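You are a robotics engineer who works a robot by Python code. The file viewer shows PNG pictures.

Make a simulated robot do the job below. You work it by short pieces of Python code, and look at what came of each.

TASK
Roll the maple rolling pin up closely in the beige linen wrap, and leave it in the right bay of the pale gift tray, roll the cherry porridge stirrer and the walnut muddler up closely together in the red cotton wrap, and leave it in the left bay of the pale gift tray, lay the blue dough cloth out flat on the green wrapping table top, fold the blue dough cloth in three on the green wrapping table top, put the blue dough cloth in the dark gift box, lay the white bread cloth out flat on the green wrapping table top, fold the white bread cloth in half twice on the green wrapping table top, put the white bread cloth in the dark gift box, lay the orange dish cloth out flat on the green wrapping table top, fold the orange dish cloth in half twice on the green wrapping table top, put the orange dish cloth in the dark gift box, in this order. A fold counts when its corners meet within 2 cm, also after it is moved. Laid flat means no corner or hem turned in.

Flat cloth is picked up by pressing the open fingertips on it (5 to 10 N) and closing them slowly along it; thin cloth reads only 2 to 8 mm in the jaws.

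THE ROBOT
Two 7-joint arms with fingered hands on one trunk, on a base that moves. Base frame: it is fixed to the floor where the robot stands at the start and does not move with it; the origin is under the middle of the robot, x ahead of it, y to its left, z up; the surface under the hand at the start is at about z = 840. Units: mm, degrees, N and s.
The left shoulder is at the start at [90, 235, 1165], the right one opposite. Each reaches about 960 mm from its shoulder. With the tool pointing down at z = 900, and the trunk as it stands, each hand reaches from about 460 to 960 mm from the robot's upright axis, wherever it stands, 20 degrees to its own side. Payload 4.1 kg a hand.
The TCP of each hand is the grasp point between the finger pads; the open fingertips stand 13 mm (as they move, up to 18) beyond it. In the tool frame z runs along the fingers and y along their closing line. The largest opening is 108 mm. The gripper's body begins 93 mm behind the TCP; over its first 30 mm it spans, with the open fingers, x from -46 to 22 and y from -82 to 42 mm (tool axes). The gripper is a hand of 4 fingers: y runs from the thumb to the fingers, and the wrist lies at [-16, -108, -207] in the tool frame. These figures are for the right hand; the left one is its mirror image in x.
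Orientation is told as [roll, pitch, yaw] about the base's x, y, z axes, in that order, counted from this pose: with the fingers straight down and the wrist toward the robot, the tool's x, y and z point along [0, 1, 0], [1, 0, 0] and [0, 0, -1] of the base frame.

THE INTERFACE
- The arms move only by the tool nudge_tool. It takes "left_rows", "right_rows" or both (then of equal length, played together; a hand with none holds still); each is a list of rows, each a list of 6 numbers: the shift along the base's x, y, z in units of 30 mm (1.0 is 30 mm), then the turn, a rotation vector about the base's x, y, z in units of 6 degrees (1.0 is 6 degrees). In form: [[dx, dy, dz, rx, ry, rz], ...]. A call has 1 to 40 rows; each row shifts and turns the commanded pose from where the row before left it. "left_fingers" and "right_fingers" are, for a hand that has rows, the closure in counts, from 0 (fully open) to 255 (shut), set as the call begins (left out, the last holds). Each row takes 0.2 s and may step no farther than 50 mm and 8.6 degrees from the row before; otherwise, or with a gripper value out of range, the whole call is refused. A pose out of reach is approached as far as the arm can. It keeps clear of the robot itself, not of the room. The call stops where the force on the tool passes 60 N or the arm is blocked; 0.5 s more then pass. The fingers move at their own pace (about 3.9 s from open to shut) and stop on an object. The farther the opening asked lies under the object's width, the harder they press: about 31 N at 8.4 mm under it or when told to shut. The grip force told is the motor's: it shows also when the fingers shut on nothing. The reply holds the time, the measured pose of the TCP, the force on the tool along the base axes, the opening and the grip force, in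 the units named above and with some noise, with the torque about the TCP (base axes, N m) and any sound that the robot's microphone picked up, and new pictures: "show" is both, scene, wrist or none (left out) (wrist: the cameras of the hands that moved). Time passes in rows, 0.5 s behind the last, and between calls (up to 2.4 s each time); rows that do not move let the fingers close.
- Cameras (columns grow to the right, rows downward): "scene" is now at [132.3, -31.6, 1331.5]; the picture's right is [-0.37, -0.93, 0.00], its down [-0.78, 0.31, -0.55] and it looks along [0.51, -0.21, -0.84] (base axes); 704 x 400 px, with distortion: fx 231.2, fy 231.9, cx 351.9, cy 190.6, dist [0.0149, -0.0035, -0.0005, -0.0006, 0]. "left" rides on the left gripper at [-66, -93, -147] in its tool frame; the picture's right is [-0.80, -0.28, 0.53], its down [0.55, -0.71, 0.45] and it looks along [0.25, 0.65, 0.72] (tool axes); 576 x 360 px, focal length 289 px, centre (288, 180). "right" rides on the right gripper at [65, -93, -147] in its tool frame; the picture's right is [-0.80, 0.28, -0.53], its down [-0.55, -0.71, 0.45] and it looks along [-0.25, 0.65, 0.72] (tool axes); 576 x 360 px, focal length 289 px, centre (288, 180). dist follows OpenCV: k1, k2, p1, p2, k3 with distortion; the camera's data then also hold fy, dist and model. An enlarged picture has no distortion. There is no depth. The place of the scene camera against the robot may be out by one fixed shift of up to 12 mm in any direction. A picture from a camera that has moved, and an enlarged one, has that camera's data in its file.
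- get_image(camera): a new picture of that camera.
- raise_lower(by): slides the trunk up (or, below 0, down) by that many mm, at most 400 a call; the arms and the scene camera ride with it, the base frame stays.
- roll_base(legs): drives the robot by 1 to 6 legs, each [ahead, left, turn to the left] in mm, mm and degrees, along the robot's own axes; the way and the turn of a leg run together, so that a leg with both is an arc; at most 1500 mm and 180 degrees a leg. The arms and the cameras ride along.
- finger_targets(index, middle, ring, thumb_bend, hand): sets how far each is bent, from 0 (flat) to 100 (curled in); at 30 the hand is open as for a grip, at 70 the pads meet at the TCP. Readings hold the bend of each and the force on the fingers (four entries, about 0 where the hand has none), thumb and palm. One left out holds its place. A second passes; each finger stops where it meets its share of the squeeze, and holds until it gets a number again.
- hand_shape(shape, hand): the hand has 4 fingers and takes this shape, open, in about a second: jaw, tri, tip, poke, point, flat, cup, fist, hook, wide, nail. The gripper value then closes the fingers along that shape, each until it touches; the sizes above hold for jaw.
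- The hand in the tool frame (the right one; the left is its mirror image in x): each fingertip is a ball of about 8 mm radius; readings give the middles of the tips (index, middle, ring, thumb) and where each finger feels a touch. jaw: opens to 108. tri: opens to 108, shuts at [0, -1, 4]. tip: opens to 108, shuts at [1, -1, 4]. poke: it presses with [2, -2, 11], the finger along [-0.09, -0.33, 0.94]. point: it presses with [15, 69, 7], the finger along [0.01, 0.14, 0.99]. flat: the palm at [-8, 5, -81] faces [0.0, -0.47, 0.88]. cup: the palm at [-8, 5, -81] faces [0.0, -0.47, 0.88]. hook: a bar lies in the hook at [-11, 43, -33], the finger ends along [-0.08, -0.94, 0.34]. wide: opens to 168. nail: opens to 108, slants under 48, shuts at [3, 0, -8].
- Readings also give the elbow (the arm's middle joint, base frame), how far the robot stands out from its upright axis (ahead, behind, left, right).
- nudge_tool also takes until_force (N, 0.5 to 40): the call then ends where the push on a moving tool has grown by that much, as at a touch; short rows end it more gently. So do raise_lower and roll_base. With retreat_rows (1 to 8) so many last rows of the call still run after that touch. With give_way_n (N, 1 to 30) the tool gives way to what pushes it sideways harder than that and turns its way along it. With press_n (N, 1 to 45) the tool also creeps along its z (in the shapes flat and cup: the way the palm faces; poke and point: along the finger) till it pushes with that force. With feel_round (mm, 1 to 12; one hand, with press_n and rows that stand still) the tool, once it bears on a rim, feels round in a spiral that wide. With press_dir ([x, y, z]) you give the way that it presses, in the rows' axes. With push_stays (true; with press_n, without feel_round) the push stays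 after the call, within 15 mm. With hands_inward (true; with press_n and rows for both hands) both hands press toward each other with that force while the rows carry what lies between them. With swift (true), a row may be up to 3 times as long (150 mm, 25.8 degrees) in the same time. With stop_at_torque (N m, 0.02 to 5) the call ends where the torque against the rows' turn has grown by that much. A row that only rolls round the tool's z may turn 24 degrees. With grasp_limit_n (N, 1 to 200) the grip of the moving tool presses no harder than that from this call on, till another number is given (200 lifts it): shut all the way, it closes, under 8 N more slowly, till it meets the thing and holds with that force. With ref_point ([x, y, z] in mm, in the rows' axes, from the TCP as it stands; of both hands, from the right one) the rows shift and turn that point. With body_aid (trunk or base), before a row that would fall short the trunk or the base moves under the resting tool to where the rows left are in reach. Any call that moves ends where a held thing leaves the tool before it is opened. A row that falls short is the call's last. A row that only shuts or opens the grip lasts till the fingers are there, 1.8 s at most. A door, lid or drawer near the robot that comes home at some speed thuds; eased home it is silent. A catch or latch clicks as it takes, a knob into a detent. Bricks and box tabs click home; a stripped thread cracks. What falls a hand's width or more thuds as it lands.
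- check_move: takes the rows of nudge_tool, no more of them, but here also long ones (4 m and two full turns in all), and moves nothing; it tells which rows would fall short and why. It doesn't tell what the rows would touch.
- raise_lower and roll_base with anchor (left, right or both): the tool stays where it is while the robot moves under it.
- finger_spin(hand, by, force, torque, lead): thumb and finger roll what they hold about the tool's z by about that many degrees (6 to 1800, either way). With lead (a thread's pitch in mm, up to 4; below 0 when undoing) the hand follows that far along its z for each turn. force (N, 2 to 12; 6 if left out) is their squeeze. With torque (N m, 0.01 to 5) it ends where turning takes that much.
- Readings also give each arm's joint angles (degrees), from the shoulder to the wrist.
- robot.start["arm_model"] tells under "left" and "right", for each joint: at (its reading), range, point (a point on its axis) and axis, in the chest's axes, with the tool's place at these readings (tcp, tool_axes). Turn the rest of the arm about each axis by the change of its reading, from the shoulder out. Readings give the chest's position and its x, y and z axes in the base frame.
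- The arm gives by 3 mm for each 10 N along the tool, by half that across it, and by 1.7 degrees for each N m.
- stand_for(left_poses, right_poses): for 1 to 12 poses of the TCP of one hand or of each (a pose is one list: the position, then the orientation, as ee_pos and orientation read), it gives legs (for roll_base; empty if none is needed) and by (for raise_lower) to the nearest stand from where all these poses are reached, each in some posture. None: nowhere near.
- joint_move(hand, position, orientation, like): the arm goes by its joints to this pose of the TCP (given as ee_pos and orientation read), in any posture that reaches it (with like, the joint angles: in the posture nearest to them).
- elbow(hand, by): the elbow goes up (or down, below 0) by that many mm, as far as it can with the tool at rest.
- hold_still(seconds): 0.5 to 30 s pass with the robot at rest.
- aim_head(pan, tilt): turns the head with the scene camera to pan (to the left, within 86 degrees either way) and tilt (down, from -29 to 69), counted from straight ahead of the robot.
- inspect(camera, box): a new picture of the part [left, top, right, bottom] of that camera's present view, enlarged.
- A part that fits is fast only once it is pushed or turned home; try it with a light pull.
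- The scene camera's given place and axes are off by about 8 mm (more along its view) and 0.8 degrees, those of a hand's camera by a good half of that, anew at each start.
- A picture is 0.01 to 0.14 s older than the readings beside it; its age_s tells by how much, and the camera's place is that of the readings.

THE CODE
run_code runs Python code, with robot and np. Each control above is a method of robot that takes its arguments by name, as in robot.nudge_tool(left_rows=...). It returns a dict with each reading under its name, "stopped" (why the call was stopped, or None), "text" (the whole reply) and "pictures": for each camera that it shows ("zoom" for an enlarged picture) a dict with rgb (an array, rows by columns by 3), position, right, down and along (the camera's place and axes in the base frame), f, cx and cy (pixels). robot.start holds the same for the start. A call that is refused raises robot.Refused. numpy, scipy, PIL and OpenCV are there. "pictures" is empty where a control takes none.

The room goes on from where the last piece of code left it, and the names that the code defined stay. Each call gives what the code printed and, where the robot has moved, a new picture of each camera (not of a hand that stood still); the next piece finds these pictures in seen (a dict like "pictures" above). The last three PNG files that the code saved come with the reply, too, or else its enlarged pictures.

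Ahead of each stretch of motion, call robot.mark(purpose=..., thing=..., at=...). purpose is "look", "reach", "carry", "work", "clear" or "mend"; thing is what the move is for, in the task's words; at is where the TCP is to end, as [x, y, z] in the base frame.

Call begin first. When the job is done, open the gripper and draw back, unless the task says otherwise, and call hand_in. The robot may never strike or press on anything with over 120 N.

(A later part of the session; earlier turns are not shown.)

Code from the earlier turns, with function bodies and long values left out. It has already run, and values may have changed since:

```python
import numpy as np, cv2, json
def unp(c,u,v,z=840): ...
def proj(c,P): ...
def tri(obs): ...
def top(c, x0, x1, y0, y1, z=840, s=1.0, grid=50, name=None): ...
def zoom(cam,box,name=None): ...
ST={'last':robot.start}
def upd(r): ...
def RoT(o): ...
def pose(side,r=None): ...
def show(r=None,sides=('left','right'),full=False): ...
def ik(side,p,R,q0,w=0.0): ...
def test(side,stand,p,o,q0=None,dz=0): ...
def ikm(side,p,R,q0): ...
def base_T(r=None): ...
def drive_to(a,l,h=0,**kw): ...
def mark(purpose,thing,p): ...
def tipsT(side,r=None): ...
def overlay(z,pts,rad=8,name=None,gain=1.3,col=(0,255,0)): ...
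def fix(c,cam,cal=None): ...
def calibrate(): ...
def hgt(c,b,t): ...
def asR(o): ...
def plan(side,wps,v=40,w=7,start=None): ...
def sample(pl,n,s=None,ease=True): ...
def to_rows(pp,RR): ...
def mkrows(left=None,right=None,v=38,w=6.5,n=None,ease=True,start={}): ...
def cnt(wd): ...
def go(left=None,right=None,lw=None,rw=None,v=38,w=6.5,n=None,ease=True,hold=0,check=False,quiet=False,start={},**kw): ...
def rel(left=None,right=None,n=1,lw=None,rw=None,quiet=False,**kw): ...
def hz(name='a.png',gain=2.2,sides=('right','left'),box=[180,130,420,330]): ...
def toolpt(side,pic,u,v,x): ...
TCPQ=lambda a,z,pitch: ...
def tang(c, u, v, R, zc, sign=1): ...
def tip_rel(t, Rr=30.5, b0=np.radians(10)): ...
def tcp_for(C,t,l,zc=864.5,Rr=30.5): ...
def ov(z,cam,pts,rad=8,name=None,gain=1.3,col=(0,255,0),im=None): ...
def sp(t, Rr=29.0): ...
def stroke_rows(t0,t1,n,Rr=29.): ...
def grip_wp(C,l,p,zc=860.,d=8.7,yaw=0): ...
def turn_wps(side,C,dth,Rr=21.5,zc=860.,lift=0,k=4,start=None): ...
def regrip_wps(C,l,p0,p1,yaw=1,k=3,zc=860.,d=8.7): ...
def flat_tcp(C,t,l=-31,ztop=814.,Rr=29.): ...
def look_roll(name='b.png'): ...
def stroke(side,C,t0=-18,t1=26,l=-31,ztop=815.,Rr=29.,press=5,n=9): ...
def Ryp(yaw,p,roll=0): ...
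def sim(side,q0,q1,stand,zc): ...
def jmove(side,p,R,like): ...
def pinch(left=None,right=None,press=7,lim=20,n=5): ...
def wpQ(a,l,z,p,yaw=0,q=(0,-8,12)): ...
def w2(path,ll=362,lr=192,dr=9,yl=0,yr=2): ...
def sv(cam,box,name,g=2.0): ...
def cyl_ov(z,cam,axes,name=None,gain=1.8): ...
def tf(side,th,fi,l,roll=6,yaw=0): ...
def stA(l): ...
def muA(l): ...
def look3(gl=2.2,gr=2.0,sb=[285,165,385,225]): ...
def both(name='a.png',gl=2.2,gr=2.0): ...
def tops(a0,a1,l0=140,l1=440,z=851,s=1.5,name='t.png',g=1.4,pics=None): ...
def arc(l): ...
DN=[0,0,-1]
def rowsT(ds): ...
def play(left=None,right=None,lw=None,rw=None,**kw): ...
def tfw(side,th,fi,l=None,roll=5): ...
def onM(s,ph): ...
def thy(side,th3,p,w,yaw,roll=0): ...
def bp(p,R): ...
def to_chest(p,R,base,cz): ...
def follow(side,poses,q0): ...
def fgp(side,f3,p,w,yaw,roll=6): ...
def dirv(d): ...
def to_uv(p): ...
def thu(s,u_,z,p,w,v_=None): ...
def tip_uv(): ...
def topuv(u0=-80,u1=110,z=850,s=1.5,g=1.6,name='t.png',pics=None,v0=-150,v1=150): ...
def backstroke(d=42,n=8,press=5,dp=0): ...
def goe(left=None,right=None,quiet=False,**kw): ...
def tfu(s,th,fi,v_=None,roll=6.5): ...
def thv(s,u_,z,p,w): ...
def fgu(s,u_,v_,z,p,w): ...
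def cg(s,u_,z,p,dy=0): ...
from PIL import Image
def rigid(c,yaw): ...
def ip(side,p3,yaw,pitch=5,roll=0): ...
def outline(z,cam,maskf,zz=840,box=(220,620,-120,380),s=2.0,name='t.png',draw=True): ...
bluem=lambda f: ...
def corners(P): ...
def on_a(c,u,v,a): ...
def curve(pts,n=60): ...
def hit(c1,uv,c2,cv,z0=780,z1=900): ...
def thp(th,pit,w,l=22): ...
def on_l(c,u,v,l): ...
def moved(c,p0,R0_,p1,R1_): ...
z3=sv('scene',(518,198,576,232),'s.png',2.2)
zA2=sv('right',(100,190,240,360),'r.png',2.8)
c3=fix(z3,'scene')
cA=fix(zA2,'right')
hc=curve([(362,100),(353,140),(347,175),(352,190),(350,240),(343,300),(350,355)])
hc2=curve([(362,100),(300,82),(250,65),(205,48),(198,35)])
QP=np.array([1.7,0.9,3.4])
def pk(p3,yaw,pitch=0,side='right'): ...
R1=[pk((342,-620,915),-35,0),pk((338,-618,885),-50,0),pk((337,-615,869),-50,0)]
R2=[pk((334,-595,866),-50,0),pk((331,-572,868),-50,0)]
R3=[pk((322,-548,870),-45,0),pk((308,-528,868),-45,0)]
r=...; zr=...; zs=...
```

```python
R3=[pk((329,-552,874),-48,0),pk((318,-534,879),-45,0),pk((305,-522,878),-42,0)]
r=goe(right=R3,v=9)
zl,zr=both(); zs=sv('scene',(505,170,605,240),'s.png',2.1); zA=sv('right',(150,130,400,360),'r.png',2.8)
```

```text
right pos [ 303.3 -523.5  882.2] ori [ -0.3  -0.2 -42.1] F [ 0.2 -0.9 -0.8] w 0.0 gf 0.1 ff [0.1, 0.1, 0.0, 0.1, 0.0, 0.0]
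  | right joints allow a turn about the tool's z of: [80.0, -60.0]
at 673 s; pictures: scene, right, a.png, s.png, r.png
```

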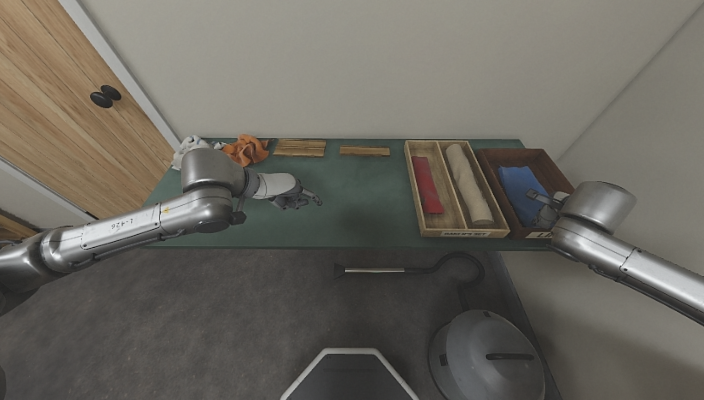

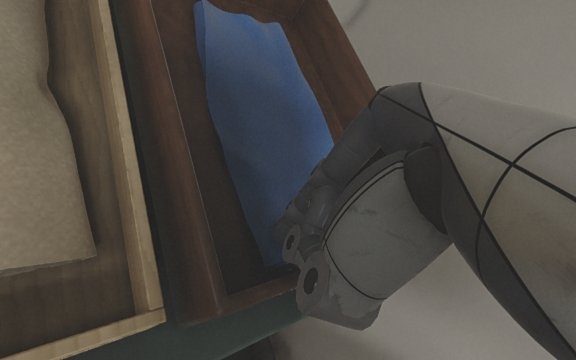

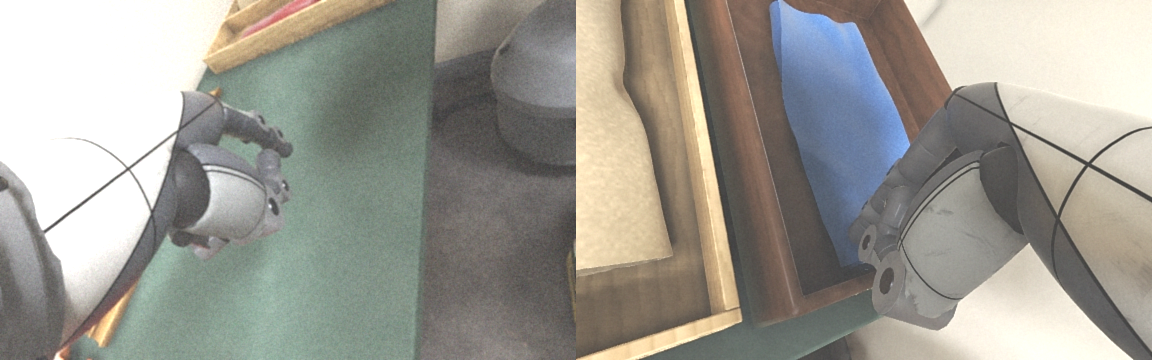

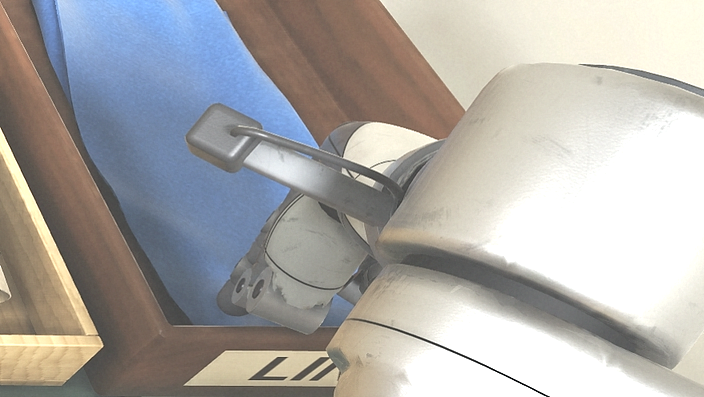

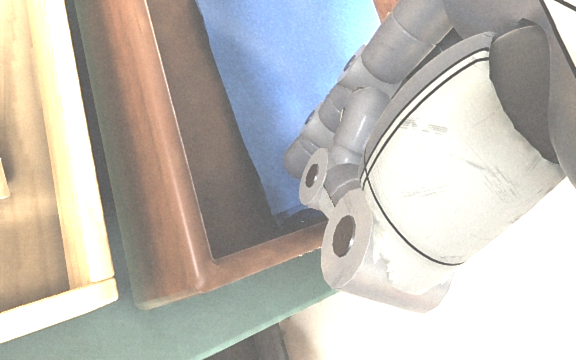

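```python
cr=fix(zr,'right'); pr,Rr=pose('right')
pts=np.array([(290,-515,850),(290,-640,850),(550,-515,850),(550,-640,850)],float)
for p,o in (((380,-690,1000),(0,15)),((380,-700,1020),(-20,15)),((360,-720,1000),(-35,10)),((330,-740,1000),(-60,0)),((400,-700,1040),(0,25))):
    c=moved(cr,pr,Rr,np.array(p,float),Ryp(*o)); print(p,o,np.round(c['position']),proj(c,pts).round().tolist())
```

```text
(380, -690, 1000) (0, 15) [ 327. -625. 1161.] [[-25.0, 240.0], [128.0, 310.0], [172.0, 41.0], [260.0, 107.0]]
(380, -700, 1020) (-20, 15) [ 353. -621. 1181.] [[-34.0, 329.0], [142.0, 334.0], [81.0, 59.0], [200.0, 99.0]]
(360, -720, 1000) (-35, 10) [ 343. -628. 1156.] [[-93.0, 416.0], [135.0, 355.0], [-33.0, 64.0], [132.0, 87.0]]
(330, -740, 1000) (-60, 0) [ 340. -627. 1142.] [[-167.0, 656.0], [125.0, 406.0], [-359.0, 170.0], [-31.0, 122.0]]
(400, -700, 1040) (0, 25) [ 376. -635. 1208.] [[6.0, 225.0], [129.0, 284.0], [169.0, 36.0], [254.0, 100.0]]
at 673 s; pictures: none, as the robot has not moved
```

```python
mark('clear','blue dough cloth',(365,-645,1020))
r=goe(right=[((312,-530,925),(0,2,-38)),((365,-645,1020),(0,18,0))])
zl,zr=both(); zs=sv('scene',(485,140,615,245),'s.png',2.0)
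Image.fromarray(np.hstack([top(fix(zr,'right'),260,600,-690,-470,z=851,s=2.2,grid=20),top(fix(zs,'scene'),260,600,-690,-470,z=851,s=2.2,grid=20)])).save('t.png')
zA=sv('right',(20,170,260,350),'r.png',3.2)
```

```text
right pos [ 365.1 -645.  1019.4] ori [ 0.3 18.3  0.1] F [-0.5 -0.1 -0.5] w 0.0 gf 0.0 ff [0.1, 0.0, 0.1, 0.0, 0.0, 0.1]
  | right joints allow a turn about the tool's z of: [160.0, -70.0]
at 676 s; pictures: scene, right, s.png, t.png, r.png
```

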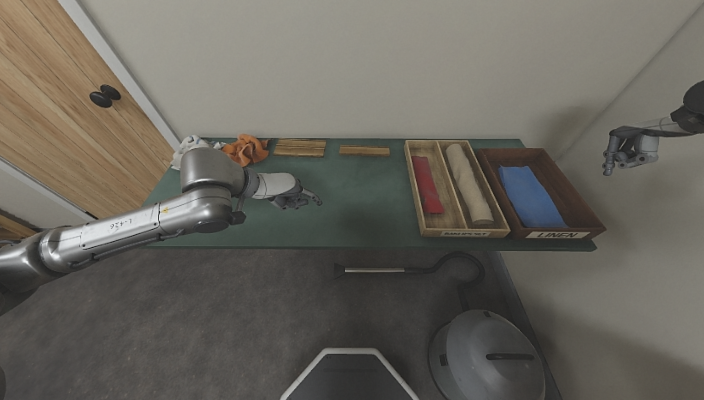

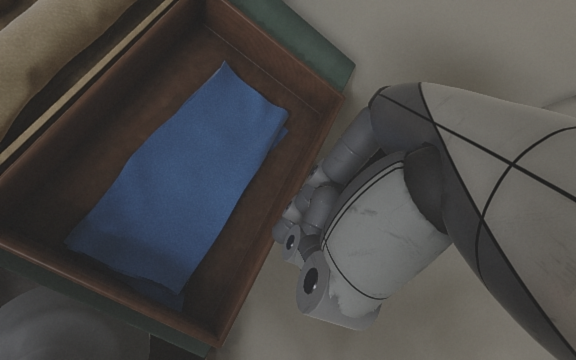

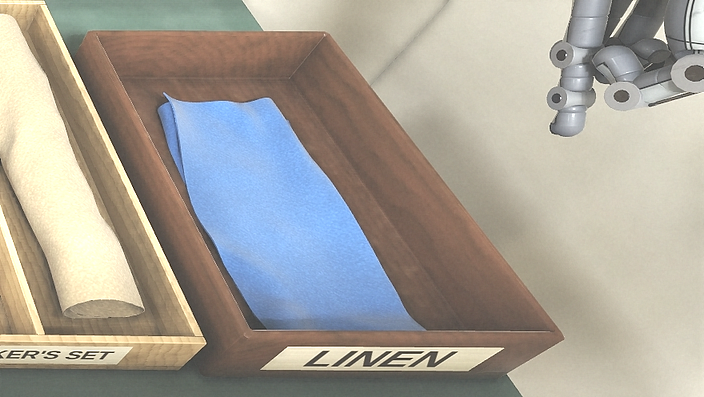

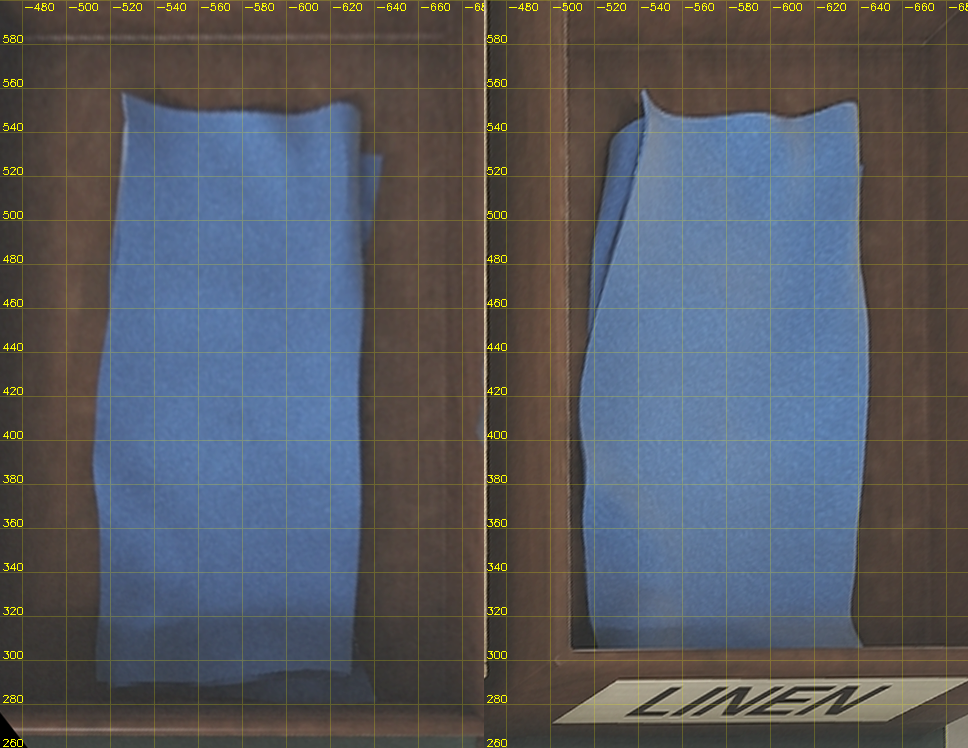

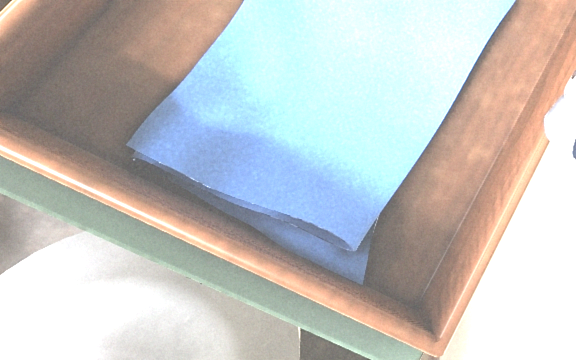

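```python
zA=sv('right',(205,50,305,150),'r.png',3.0); zB=sv('scene',(508,155,548,180),'s.png',2.0); zC=sv('right',(140,265,205,320),'l.png',4.5)
```

```text
at 676 s; pictures: r.png, s.png, l.png
```

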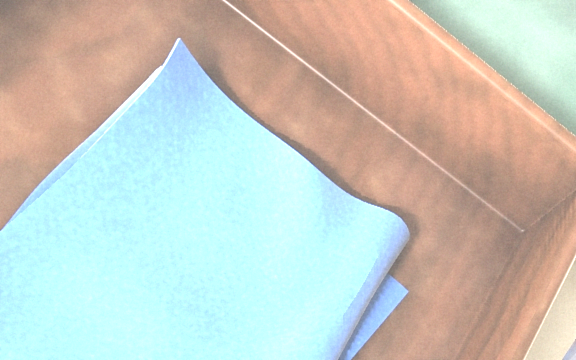

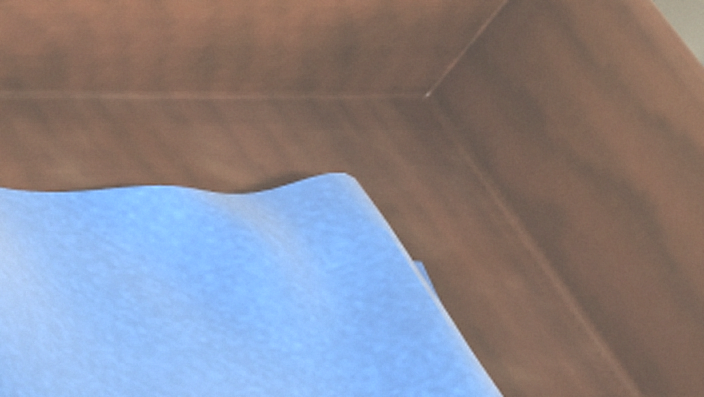

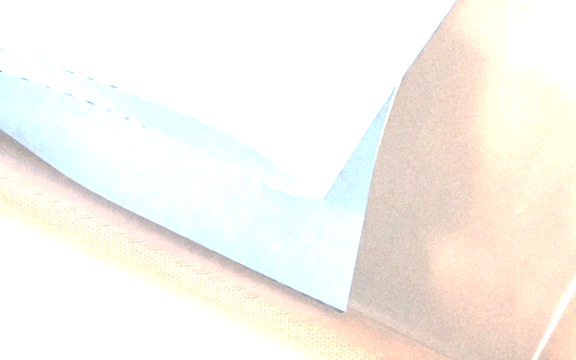

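```python
cA=fix(zA,'right'); cB=fix(zB,'scene'); cC=fix(zC,'right'); zB2=sv('scene',(490,155,530,180),'s.png',2.0); cB2=fix(zB2,'scene'); cs=fix(zs,'scene')
print('floor corner',tri([(cA,523,231),(cB,428,96)]))
print('FR',tri([(cA,408,291),(cB,421,261)]))
print('creasetop',tri([(cA,397,213),(cB,340,173)]))
print('crease apex',[unp(cA,409,237,zz).round(1) for zz in (848,852,856)])
print('topF',tri([(cA,179,38),(cs,164,93)]),'loopF',[unp(cA,163,65,zz).round(1) for zz in (848,852)],[unp(cs,157,108,zz).round(1) for zz in (846,849,852)])
print('NR',[unp(cC,345,311,zz).round(1) for zz in (846,852)],'creaseN',[unp(cC,323,200,zz).round(1) for zz in (849,853)])
```

```text
floor corner (array([ 584.19235001, -673.8447961 ,  848.12865944]), [array([-1.2,  3.1]), array([-1.7, -5.2])])
FR (array([ 528.81795975, -645.21096489,  848.68941814]), [array([-1. ,  3.6]), array([-2.7, -5.5])])
creasetop (array([ 542.97801935, -624.5145039 ,  863.44966426]), [array([-1.8,  5.2]), array([-3. , -8.1])])
crease apex [array([ 550.5, -634.9,  848. ]), array([ 547.8, -634.2,  852. ]), array([ 545.1, -633.6,  856. ])]
topF (array([ 544.70178509, -529.77645168,  866.0791879 ]), [array([-1.7,  5.2]), array([-0.5, -1.9])]) loopF [array([ 546.2, -527.6,  848. ]), array([ 543.6, -528.2,  852. ])] [array([ 542.9, -533. ,  846. ]), array([ 539.9, -530.4,  849. ]), array([ 537. , -527.8,  852. ])]
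NR [array([ 279.8, -643.1,  846. ]), array([ 280.6, -642. ,  852. ])] creaseN [array([ 292.7, -630.7,  849. ]), array([ 293. , -630.1,  853. ])]
at 676 s; pictures: s.png
```

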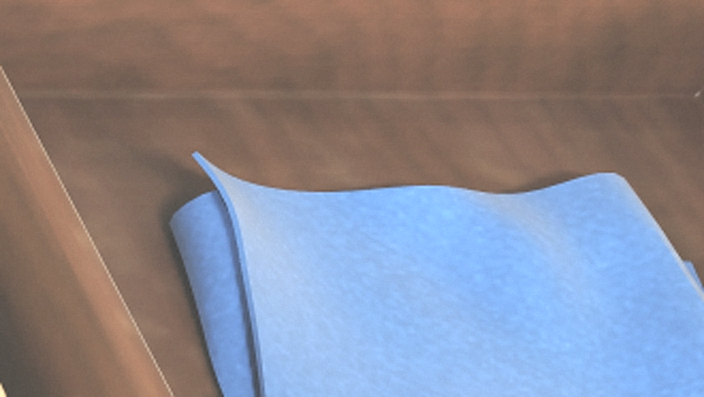

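```python
mark('mend','blue dough cloth',(465,-632,862))
r=upd(robot.hand_shape(shape='tip',hand='right'))
r=goe(right=[((440,-634,960),(0,5,-8)),((466,-632,905),(0,0,-12))],rw=90,n=9)
print(r['right_fingertips'],tipsT('right').round(1))
zl,zr=both(); zA=sv('right',(200,90,400,360),'r.png',2.8)
```

```text
right pos [ 465.8 -631.5  904.6] ori [ -0.2   0.  -11.6] F [-1.9 -0.5  0.4] w 88.1 gf 0.0 ff [0.0, 0.1, 0.0, 0.0, 0.1, 0.1]
  | right joints allow a turn about the tool's z of: [130.0, -70.0]
[[0.5, 52.4, 4.5], [-10.4, -4.5, -50.4], [-28.2, -7.6, -59.7], [-6.1, -51.8, 2.0]] [[ 517.2 -641.6  900.1]
 [ 459.3 -640.6  955. ]
 [ 452.7 -657.4  964.4]
 [ 413.8 -627.1  902.6]]
at 679 s; pictures: scene, right, a.png, r.png
```

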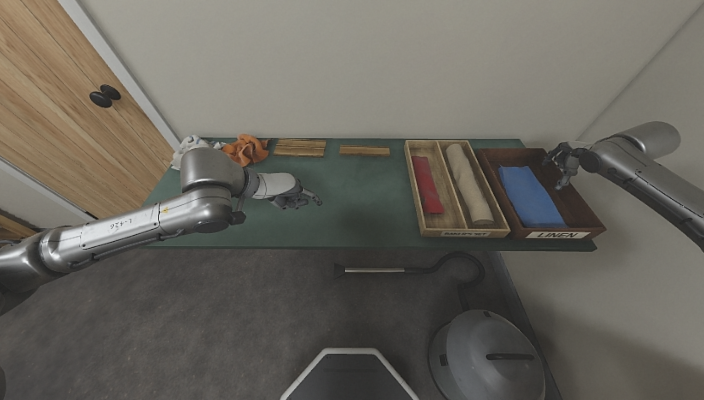

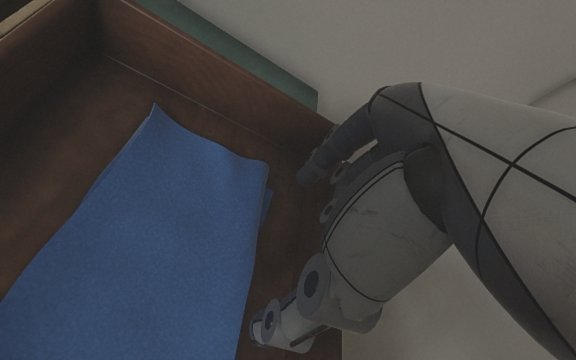

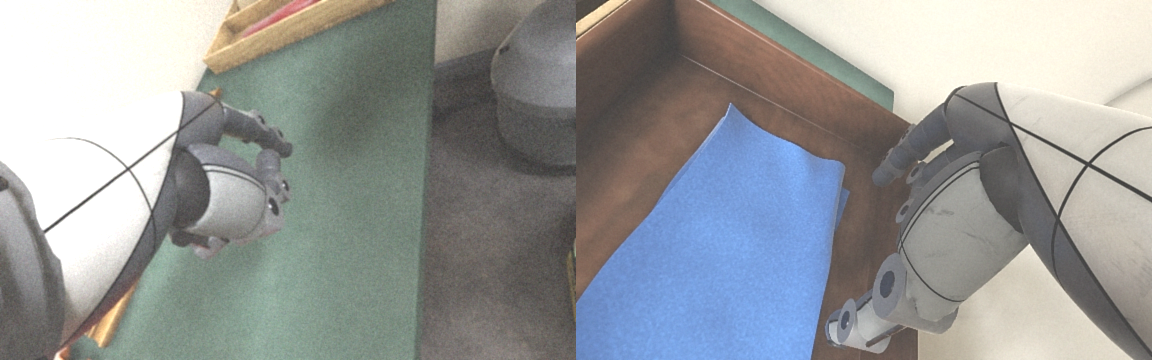

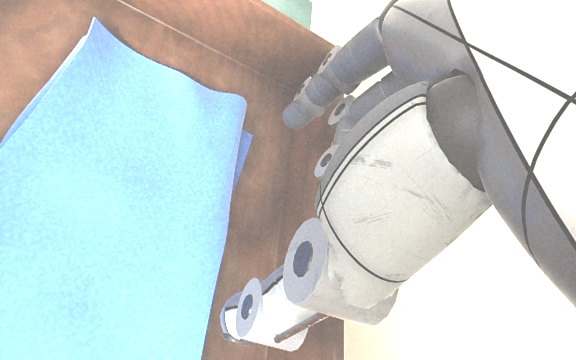

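```python
cA2=fix(zA,'right')
FRp,e=tri([(cA,408,291),(cA2,252,133)]); print(FRp,e)
print('floorcorner',tri([(cA,523,231),(cA2,304,80)]))
print('hem',unp(cA2,233,187,FRp[2]),'crease',unp(cA2,236,140,856),unp(cA2,203,358,854),unp(cA2,247,100,856))
```

```text
[ 538.88643525 -646.91320866  836.72012778] [array([ 0.8, -2.5]), array([-0.1,  1.4])]
floorcorner (array([ 571.902083  , -665.41139841,  871.5770666 ]), [array([  0.8, -11.5]), array([0.9, 5.9])])
hem [ 495.03338557 -640.09849656  836.72012778] crease [ 516.24751012 -627.80912439  856.        ] [ 400.0408446  -633.74548319  854.        ] [ 549.60615491 -629.96948806  856.        ]
at 679 s; pictures: none, as the robot has not moved
```

```python
FRp=unp(cA2,252,133,847); h2=unp(cA2,233,187,847); print(FRp,h2)
qi=np.array(ST['last']['right_fingertips'][0])
def ipn(p3,yaw,pitch=0,q=None,roll=0):
    R=Ryp(yaw,pitch,roll); return (np.array(p3,float)-R@(qi if q is None else q),R)
tgt=np.array([FRp[0]-8,FRp[1]+2.5,863])
r=goe(right=[ipn(tgt+[0,-3,12],-15),ipn(tgt,-15)],v=14,until_force=7)
print(tipsT('right').round(1))
zA=zoom('right',(255,130,345,210)); im=ov(zA,'right',[tipsT('right')[0]],gain=3.0)
c_=fix(zA,'right')
for zz in (847,): 
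    uv=proj(c_,np.r_[tipsT('right')[0][:2],zz]); cv2.circle(im,(int(uv[0]),int(uv[1])),4,(255,0,0),-1)
Image.fromarray(im).save('r.png')
```

```text
[ 532.6517604 -642.035778   847.       ] [ 489.83362346 -635.64088157  847.        ]
right pos [ 473.7 -626.6  867.9] ori [  0.2   0.  -15. ] F [-0.1 -0.1  1.2] w 88.1 gf 0.0 ff [0.1, 0.0, 0.0, 0.0, 0.0, 0.0]
  | right joints allow a turn about the tool's z of: [120.0, -70.0]
[[ 524.4 -639.6  863.4]
 [ 466.6 -635.6  918.3]
 [ 459.  -652.   927.5]
 [ 422.1 -619.1  865.9]]
at 681 s; pictures: scene, right, r.png
```

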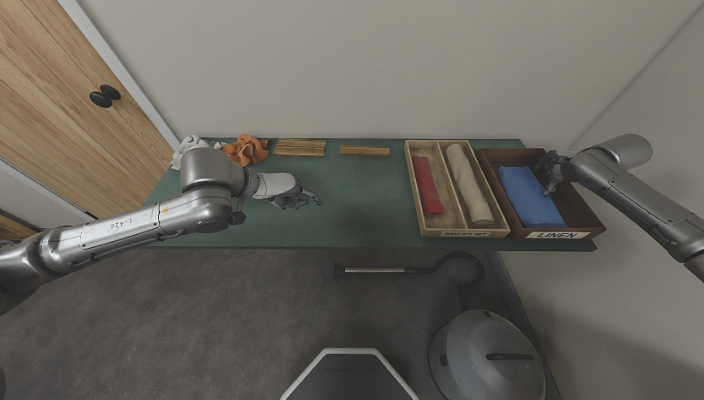

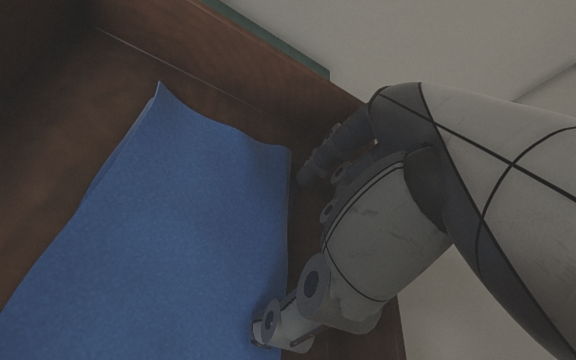

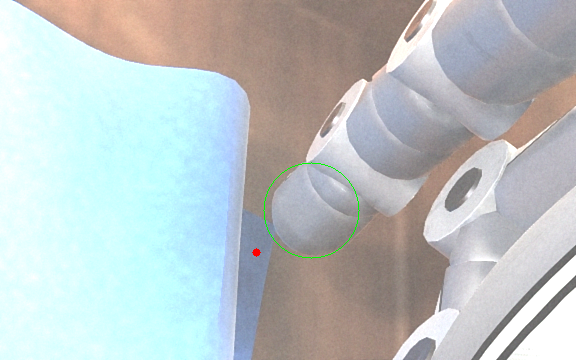

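```python
r=rel(right=(-3,1,-6),n=2,quiet=True)
r=rel(right=(0,0,0),n=7,press_n=7,press_dir=DN); t0=tipsT('right'); print(t0.round(1))
zA=sv('right',(200,100,400,360),'r0.png',3.0)
```

```text
right pos [ 471.8 -625.3  859. ] ori [  0.1   0.3 -15. ] F [-0.8 -1.1  7.4] w 90.0 gf 5.7 ff [0.0, 0.0, 0.1, 0.0, 0.0, 0.0]
  | right joints allow a turn about the tool's z of: [120.0, -70.0]
[[ 519.6 -638.3  853.4]
 [ 465.5 -634.6  910.3]
 [ 457.5 -650.8  918.7]
 [ 419.6 -616.8  855.9]]
at 684 s; pictures: scene, right, r0.png
```

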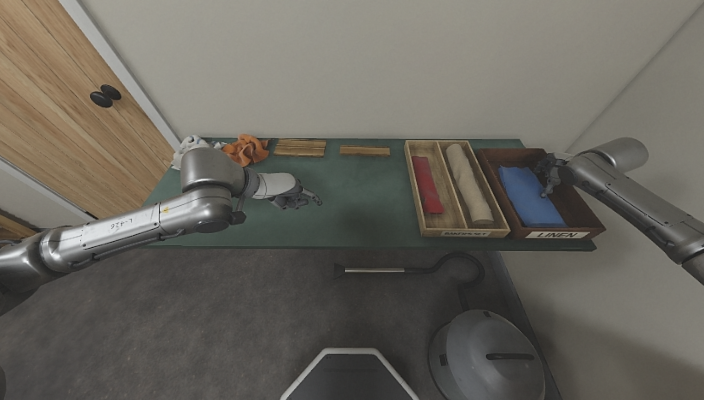

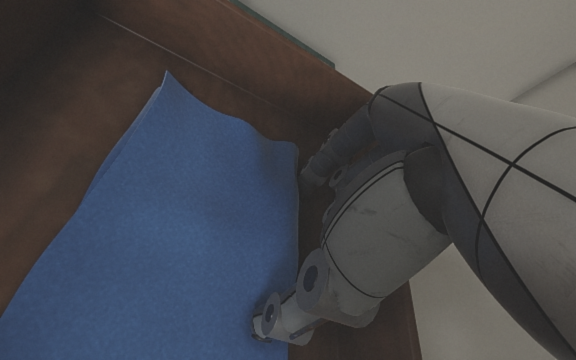

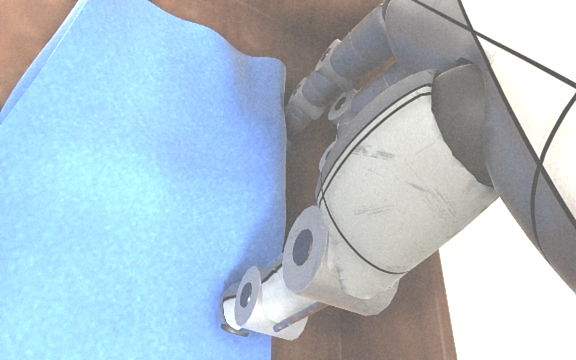

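```python
r=rel(right=(-7.3,-1.0,0,0,0,3),n=3,rw=104,press_n=7,press_dir=DN); t1=tipsT('right'); print((t1-t0).round(1))
zA=sv('right',(200,100,400,360),'r0.png',3.0)
r=goe(right=[((462,-630,905),(0,2,-10)),((365,-645,1020),(0,18,0))],v=[14,36])
zl,zr=both(); zs=sv('scene',(485,140,615,245),'s.png',2.0)
Image.fromarray(np.hstack([top(fix(zr,'right'),260,600,-690,-470,z=849,s=2.2,grid=20),top(fix(zs,'scene'),260,600,-690,-470,z=849,s=2.2,grid=20)])).save('t.png')
zA=sv('right',(205,50,305,150),'r.png',2.6)
```

```text
right pos [ 464.4 -625.9  857.6] ori [  0.1   0.2 -12.2] F [2.5 0.4 4.3] w 101.4 gf 0.1 ff [0.0, 0.1, 0.0, 0.1, 0.1, 0.1]
  | right joints allow a turn about the tool's z of: [120.0, -60.0]
[[  3.7  -0.2  -0.1]
 [ -7.1  -0.9  -1.4]
 [ -6.3  -1.3  -1.4]
 [-17.5  -2.9   0.3]]
right pos [ 364.7 -646.3 1017.7] ori [-0.1 17.6 -0.1] F [ 0.2 -0.  -0.6] w 99.6 gf 0.1 ff [0.1, 0.0, 0.1, 0.1, 0.1, 0.0]
  | right joints allow a turn about the tool's z of: [160.0, -80.0]
at 688 s; pictures: scene, right, s.png, t.png, r.png
```

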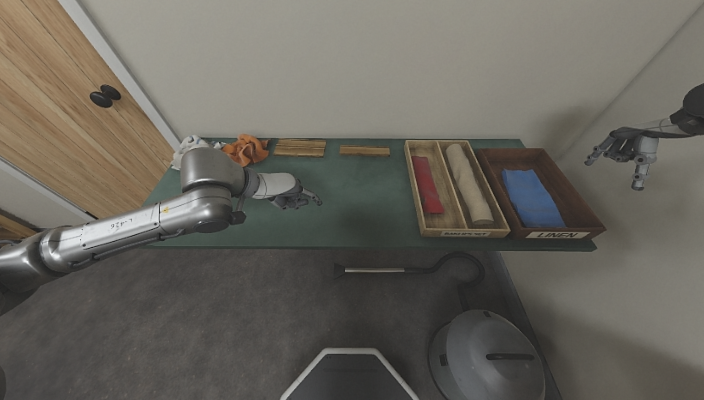

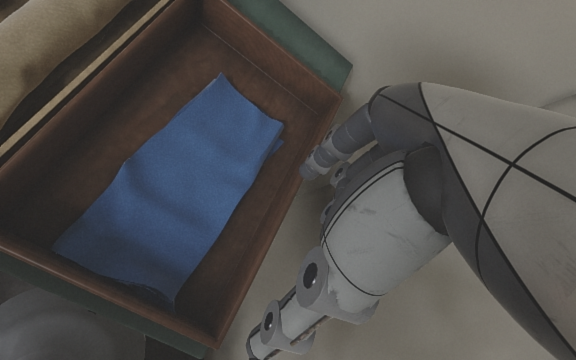

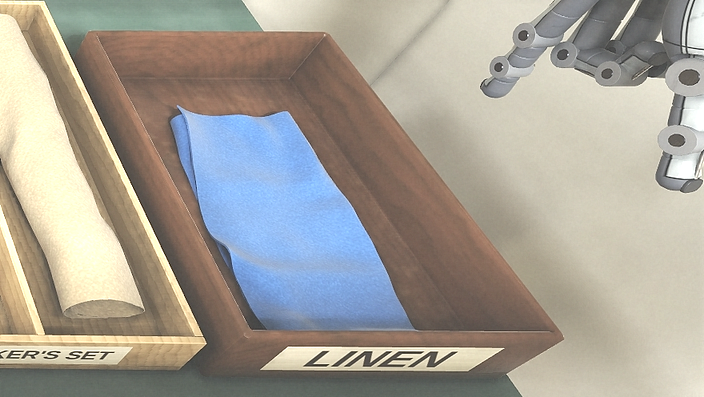

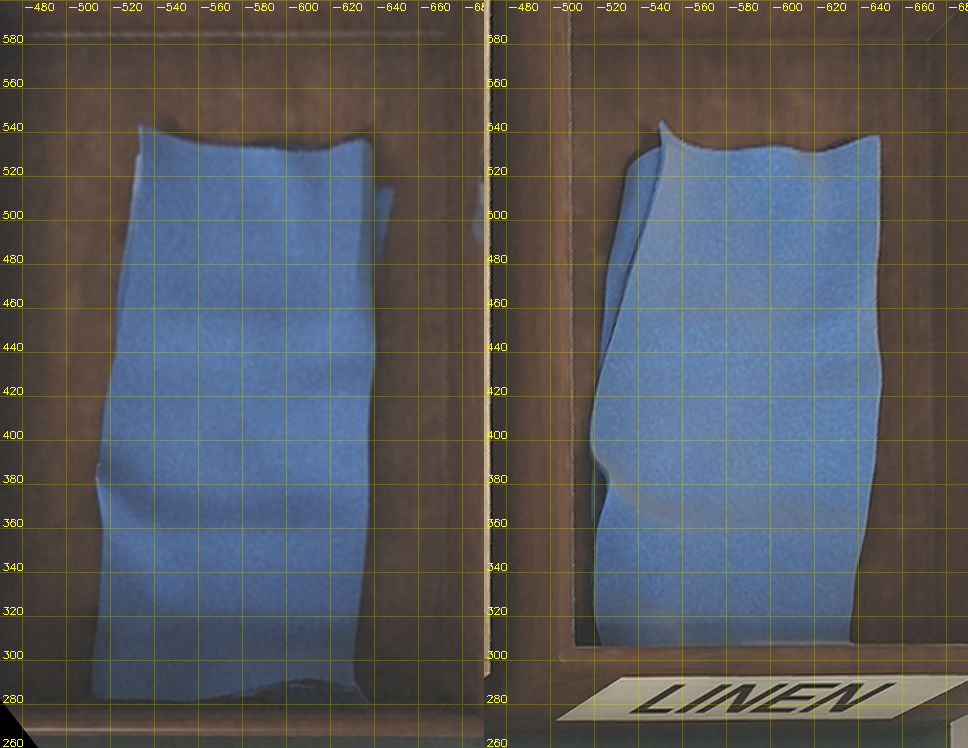

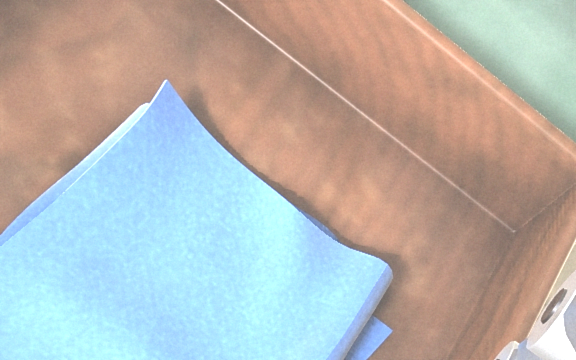

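```python
r=upd(robot.finger_targets(index=18,middle=100,ring=100,thumb_bend=18,hand='right')); print(r['right_fingertips'],r['right_bend'],r['right_shape'])
zl,zr=both(); zs=sv('scene',(575,110,685,210),'s.png',2.0)
zC=sv('right',(30,200,230,330),'l.png',3.6)
```

```text
[[9.5, 79.7, -5.1], [-11.2, -7.7, -62.7], [-27.0, -10.0, -66.7], [-9.5, -71.2, -1.6]] [19.0, 100.0, 100.0, 25.0] fingers
at 689 s; pictures: scene, right, a.png, s.png, l.png
```

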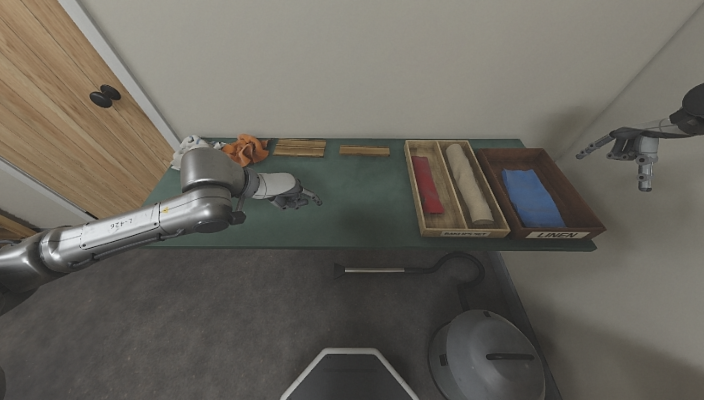

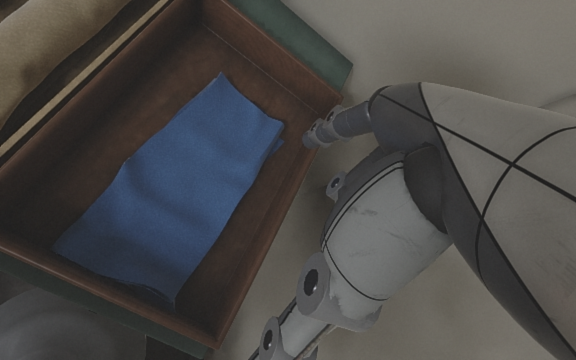

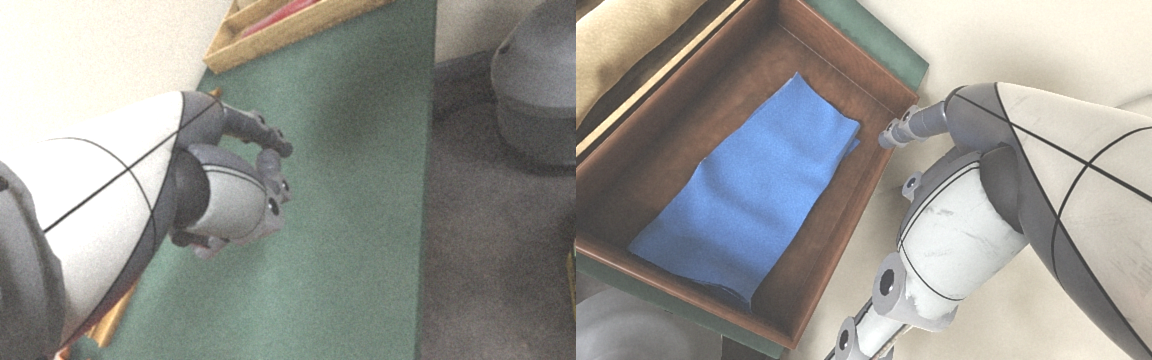

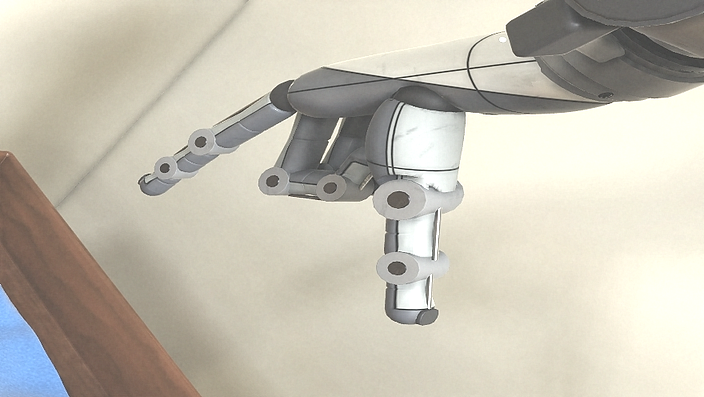

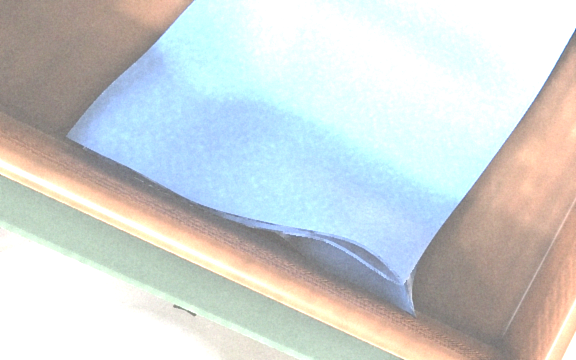

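```python
r=upd(robot.hold_still(seconds=0.5)); print(r['right_fingertips'],r['right_bend'])
qi=np.array(r['right_fingertips'][0])
zA=zoom('right',(235,95,315,175)); cA=fix(zA,'right'); Image.fromarray(np.clip(zA['rgb']*2.6,0,255).astype(np.uint8)).save('r0.png')
R_=[ipn((495,-643,915),-8,8),ipn((508,-647,878),-10,6),ipn((508,-645,864),-10,6)]
r=goe(right=R_,v=[34,18,8])
print(tipsT('right').round(1))
def aim(side,zz,box,name='r.png',gain=3.0,k=0):
    z=zoom(side,box); t=tipsT(side)[k]; im=ov(z,side,[t],gain=gain); uv=proj(fix(z,side),np.r_[t[:2],zz]); cv2.circle(im,(int(uv[0]),int(uv[1])),4,(255,0,0),-1)
    Image.fromarray(im).save(name); return z
zA2=aim('right',845.5,(255,95,365,195))
```

```text
[[9.5, 79.7, -5.1], [-11.2, -7.7, -62.7], [-27.0, -10.0, -66.7], [-9.5, -71.2, -1.6]] [19.0, 100.0, 100.0, 25.0]
right pos [ 428.3 -640.6  870.4] ori [-0.1  5.7 -9.8] F [ 0.8 -1.   7.8] w 138.1 gf 3.3 ff [0.1, 0.1, 6.1, 0.1, 0.0, 0.0]
  | right joints allow a turn about the tool's z of: [130.0, -70.0]
[[ 508.6 -644.8  867.5]
 [ 425.  -651.3  933.6]
 [ 419.2 -666.1  938.6]
 [ 357.1 -637.9  879.1]]
at 692 s; pictures: scene, right, r0.png, r.png
```

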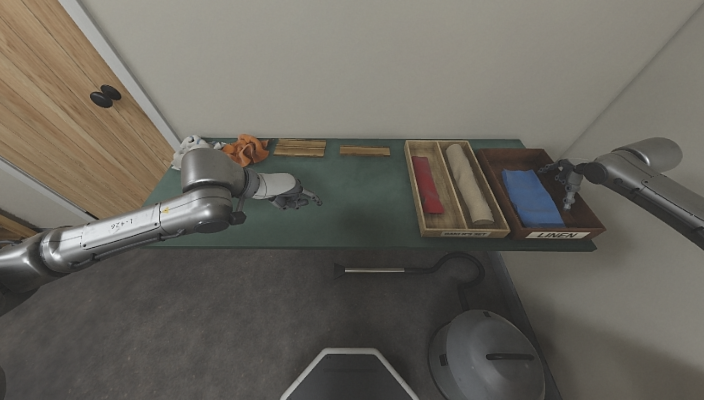

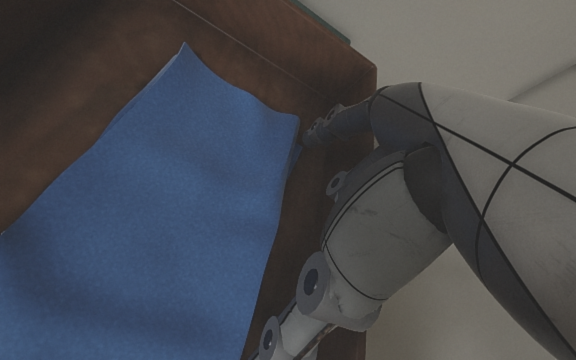

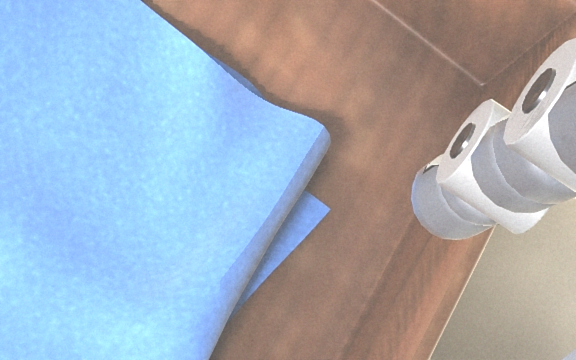

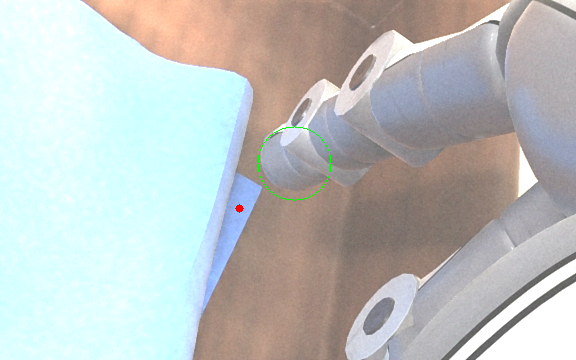

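```python
r=goe(right=[ipn((508,-645,872),-10,6,roll=-9),ipn((508,-645.5,862),-10,6,roll=-17)],v=8,w=4)
print(tipsT('right').round(1))
r=rel(right=(0,0,-6),n=3,until_force=6); 
r=rel(right=(0,0,0),n=5,press_n=5,press_dir=DN); print(tipsT('right').round(1))
zA2=aim('right',845.5,(255,95,365,195))
```

```text
right pos [ 427.  -641.2  865. ] ori [-16.9   6.4 -10. ] F [-0.7 -0.2 -0.1] w 138.1 gf 0.1 ff [0.0, 0.0, 0.0, 0.1, 0.0, 0.0]
  | right joints allow a turn about the tool's z of: [130.0, -80.0]
[[ 507.  -644.6  858.2]
 [ 427.7 -633.7  928.7]
 [ 423.7 -646.2  937. ]
 [ 356.3 -637.5  877.2]]
right pos [ 426.9 -641.6  860.1] ori [-16.9   6.2 -10. ] F [ 0.2 -1.1  0.9] w 138.1 gf 0.1 ff [0.0, 0.1, 0.1, 0.0, 0.0, 0.0]
  | right joints allow a turn about the tool's z of: [130.0, -80.0]
right pos [ 427.6 -641.6  858. ] ori [-16.8   5.6 -10. ] F [-0.8 -0.3  4.6] w 138.8 gf 0.0 ff [0.1, 0.0, 0.0, 0.1, 0.0, 0.0]
  | right joints allow a turn about the tool's z of: [130.0, -80.0]
[[ 509.  -645.8  852.9]
 [ 427.5 -634.1  921.7]
 [ 423.3 -646.6  929.9]
 [ 356.8 -637.9  869.2]]
at 696 s; pictures: scene, right, r.png
```

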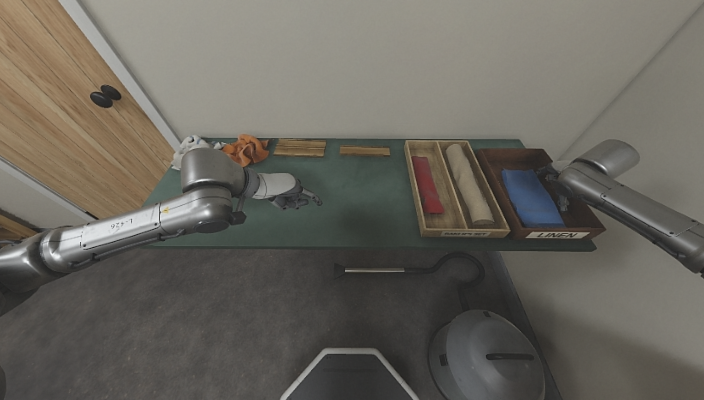

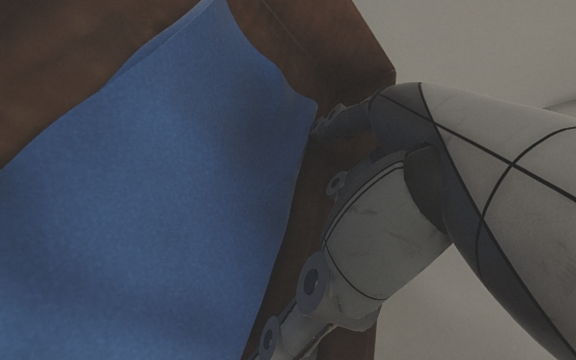

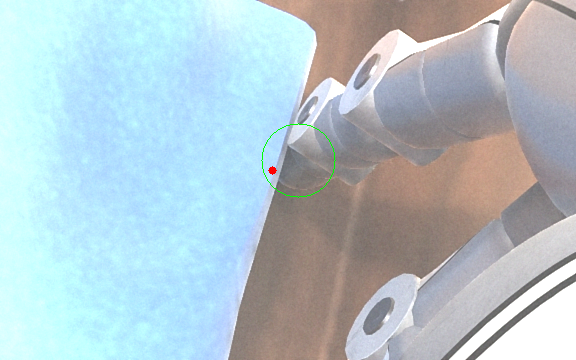

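```python
r=rel(right=(45,-4,0),n=6,press_n=5,press_dir=DN); print(tipsT('right').round(1))
zl,zr=both(); zs=sv('scene',(485,140,615,245),'s.png',2.0); zA2=aim('right',845.5,(235,75,365,195))
```

```text
right pos [ 472.  -644.   857.9] ori [-16.9   5.6  -9.9] F [-2.2 -0.6  4.7] w 138.6 gf 0.3 ff [0.2, 0.0, 0.0, 0.0, 0.0, 0.1]
  | right joints allow a turn about the tool's z of: [100.0, -60.0]
[[ 553.4 -648.   852.8]
 [ 471.8 -636.4  921.6]
 [ 468.4 -650.9  930.4]
 [ 401.1 -640.4  869.1]]
at 698 s; pictures: scene, right, a.png, s.png, r.png
```

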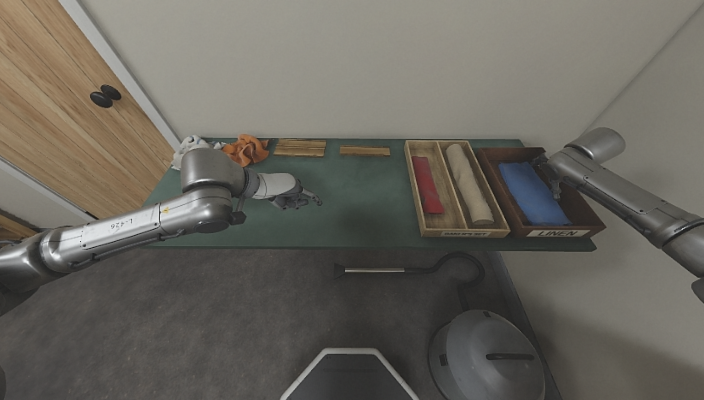

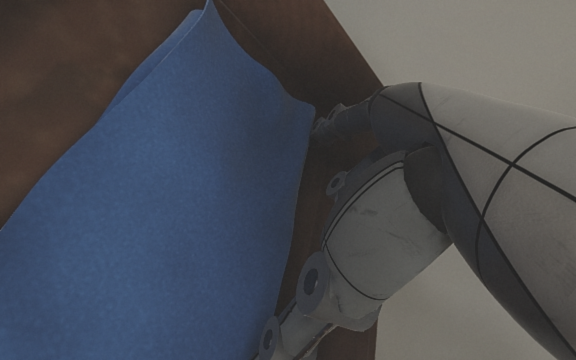

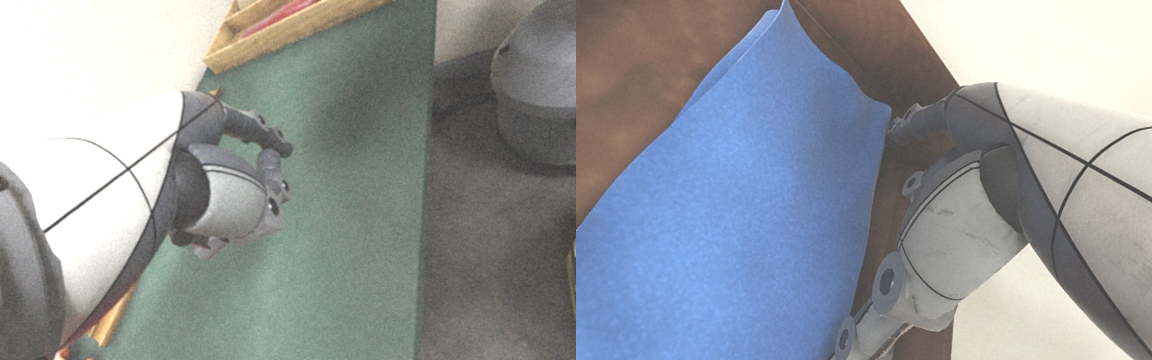

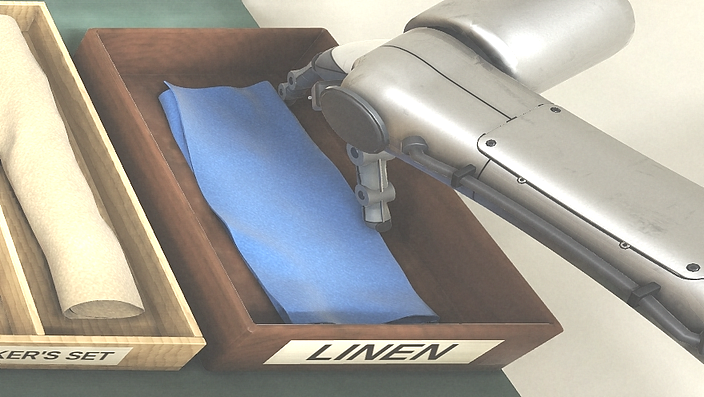

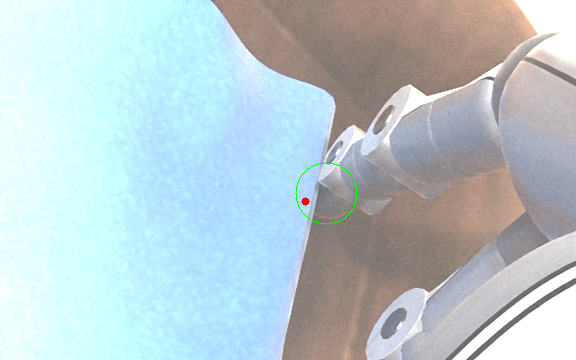

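```python
cs=fix(zs,'scene'); print('rim far-left',unp(cs,88,29,897).round(),'near-left',unp(cs,248,330,897).round(),'near-right',unp(cs,563,323,897).round())
r=rel(right=(0,0,0.6),n=2,press_n=2.5,press_dir=DN,quiet=True)
r=rel(right=(26,0,0),n=6,press_n=2.5,press_dir=DN); print(tipsT('right').round(1))
zl,zr=both(); zs=sv('scene',(485,140,615,245),'s.png',2.0); zA2=aim('right',845.5,(235,75,365,195))
```

```text
rim far-left [ 595. -464.  897.] near-left [ 278. -469.  897.] near-right [ 286. -694.  897.]
right pos [ 497.8 -645.   858.9] ori [-16.9   6.  -10. ] F [-1.9  1.6  2.7] w 138.3 gf 0.9 ff [0.1, 0.0, 0.6, 0.1, 0.1, 0.1]
  | right joints allow a turn about the tool's z of: [90.0, -50.0]
[[ 579.7 -647.9  853.4]
 [ 498.1 -637.4  922.6]
 [ 493.7 -651.2  931.6]
 [ 427.  -641.2  870.6]]
at 700 s; pictures: scene, right, a.png, s.png, r.png
```

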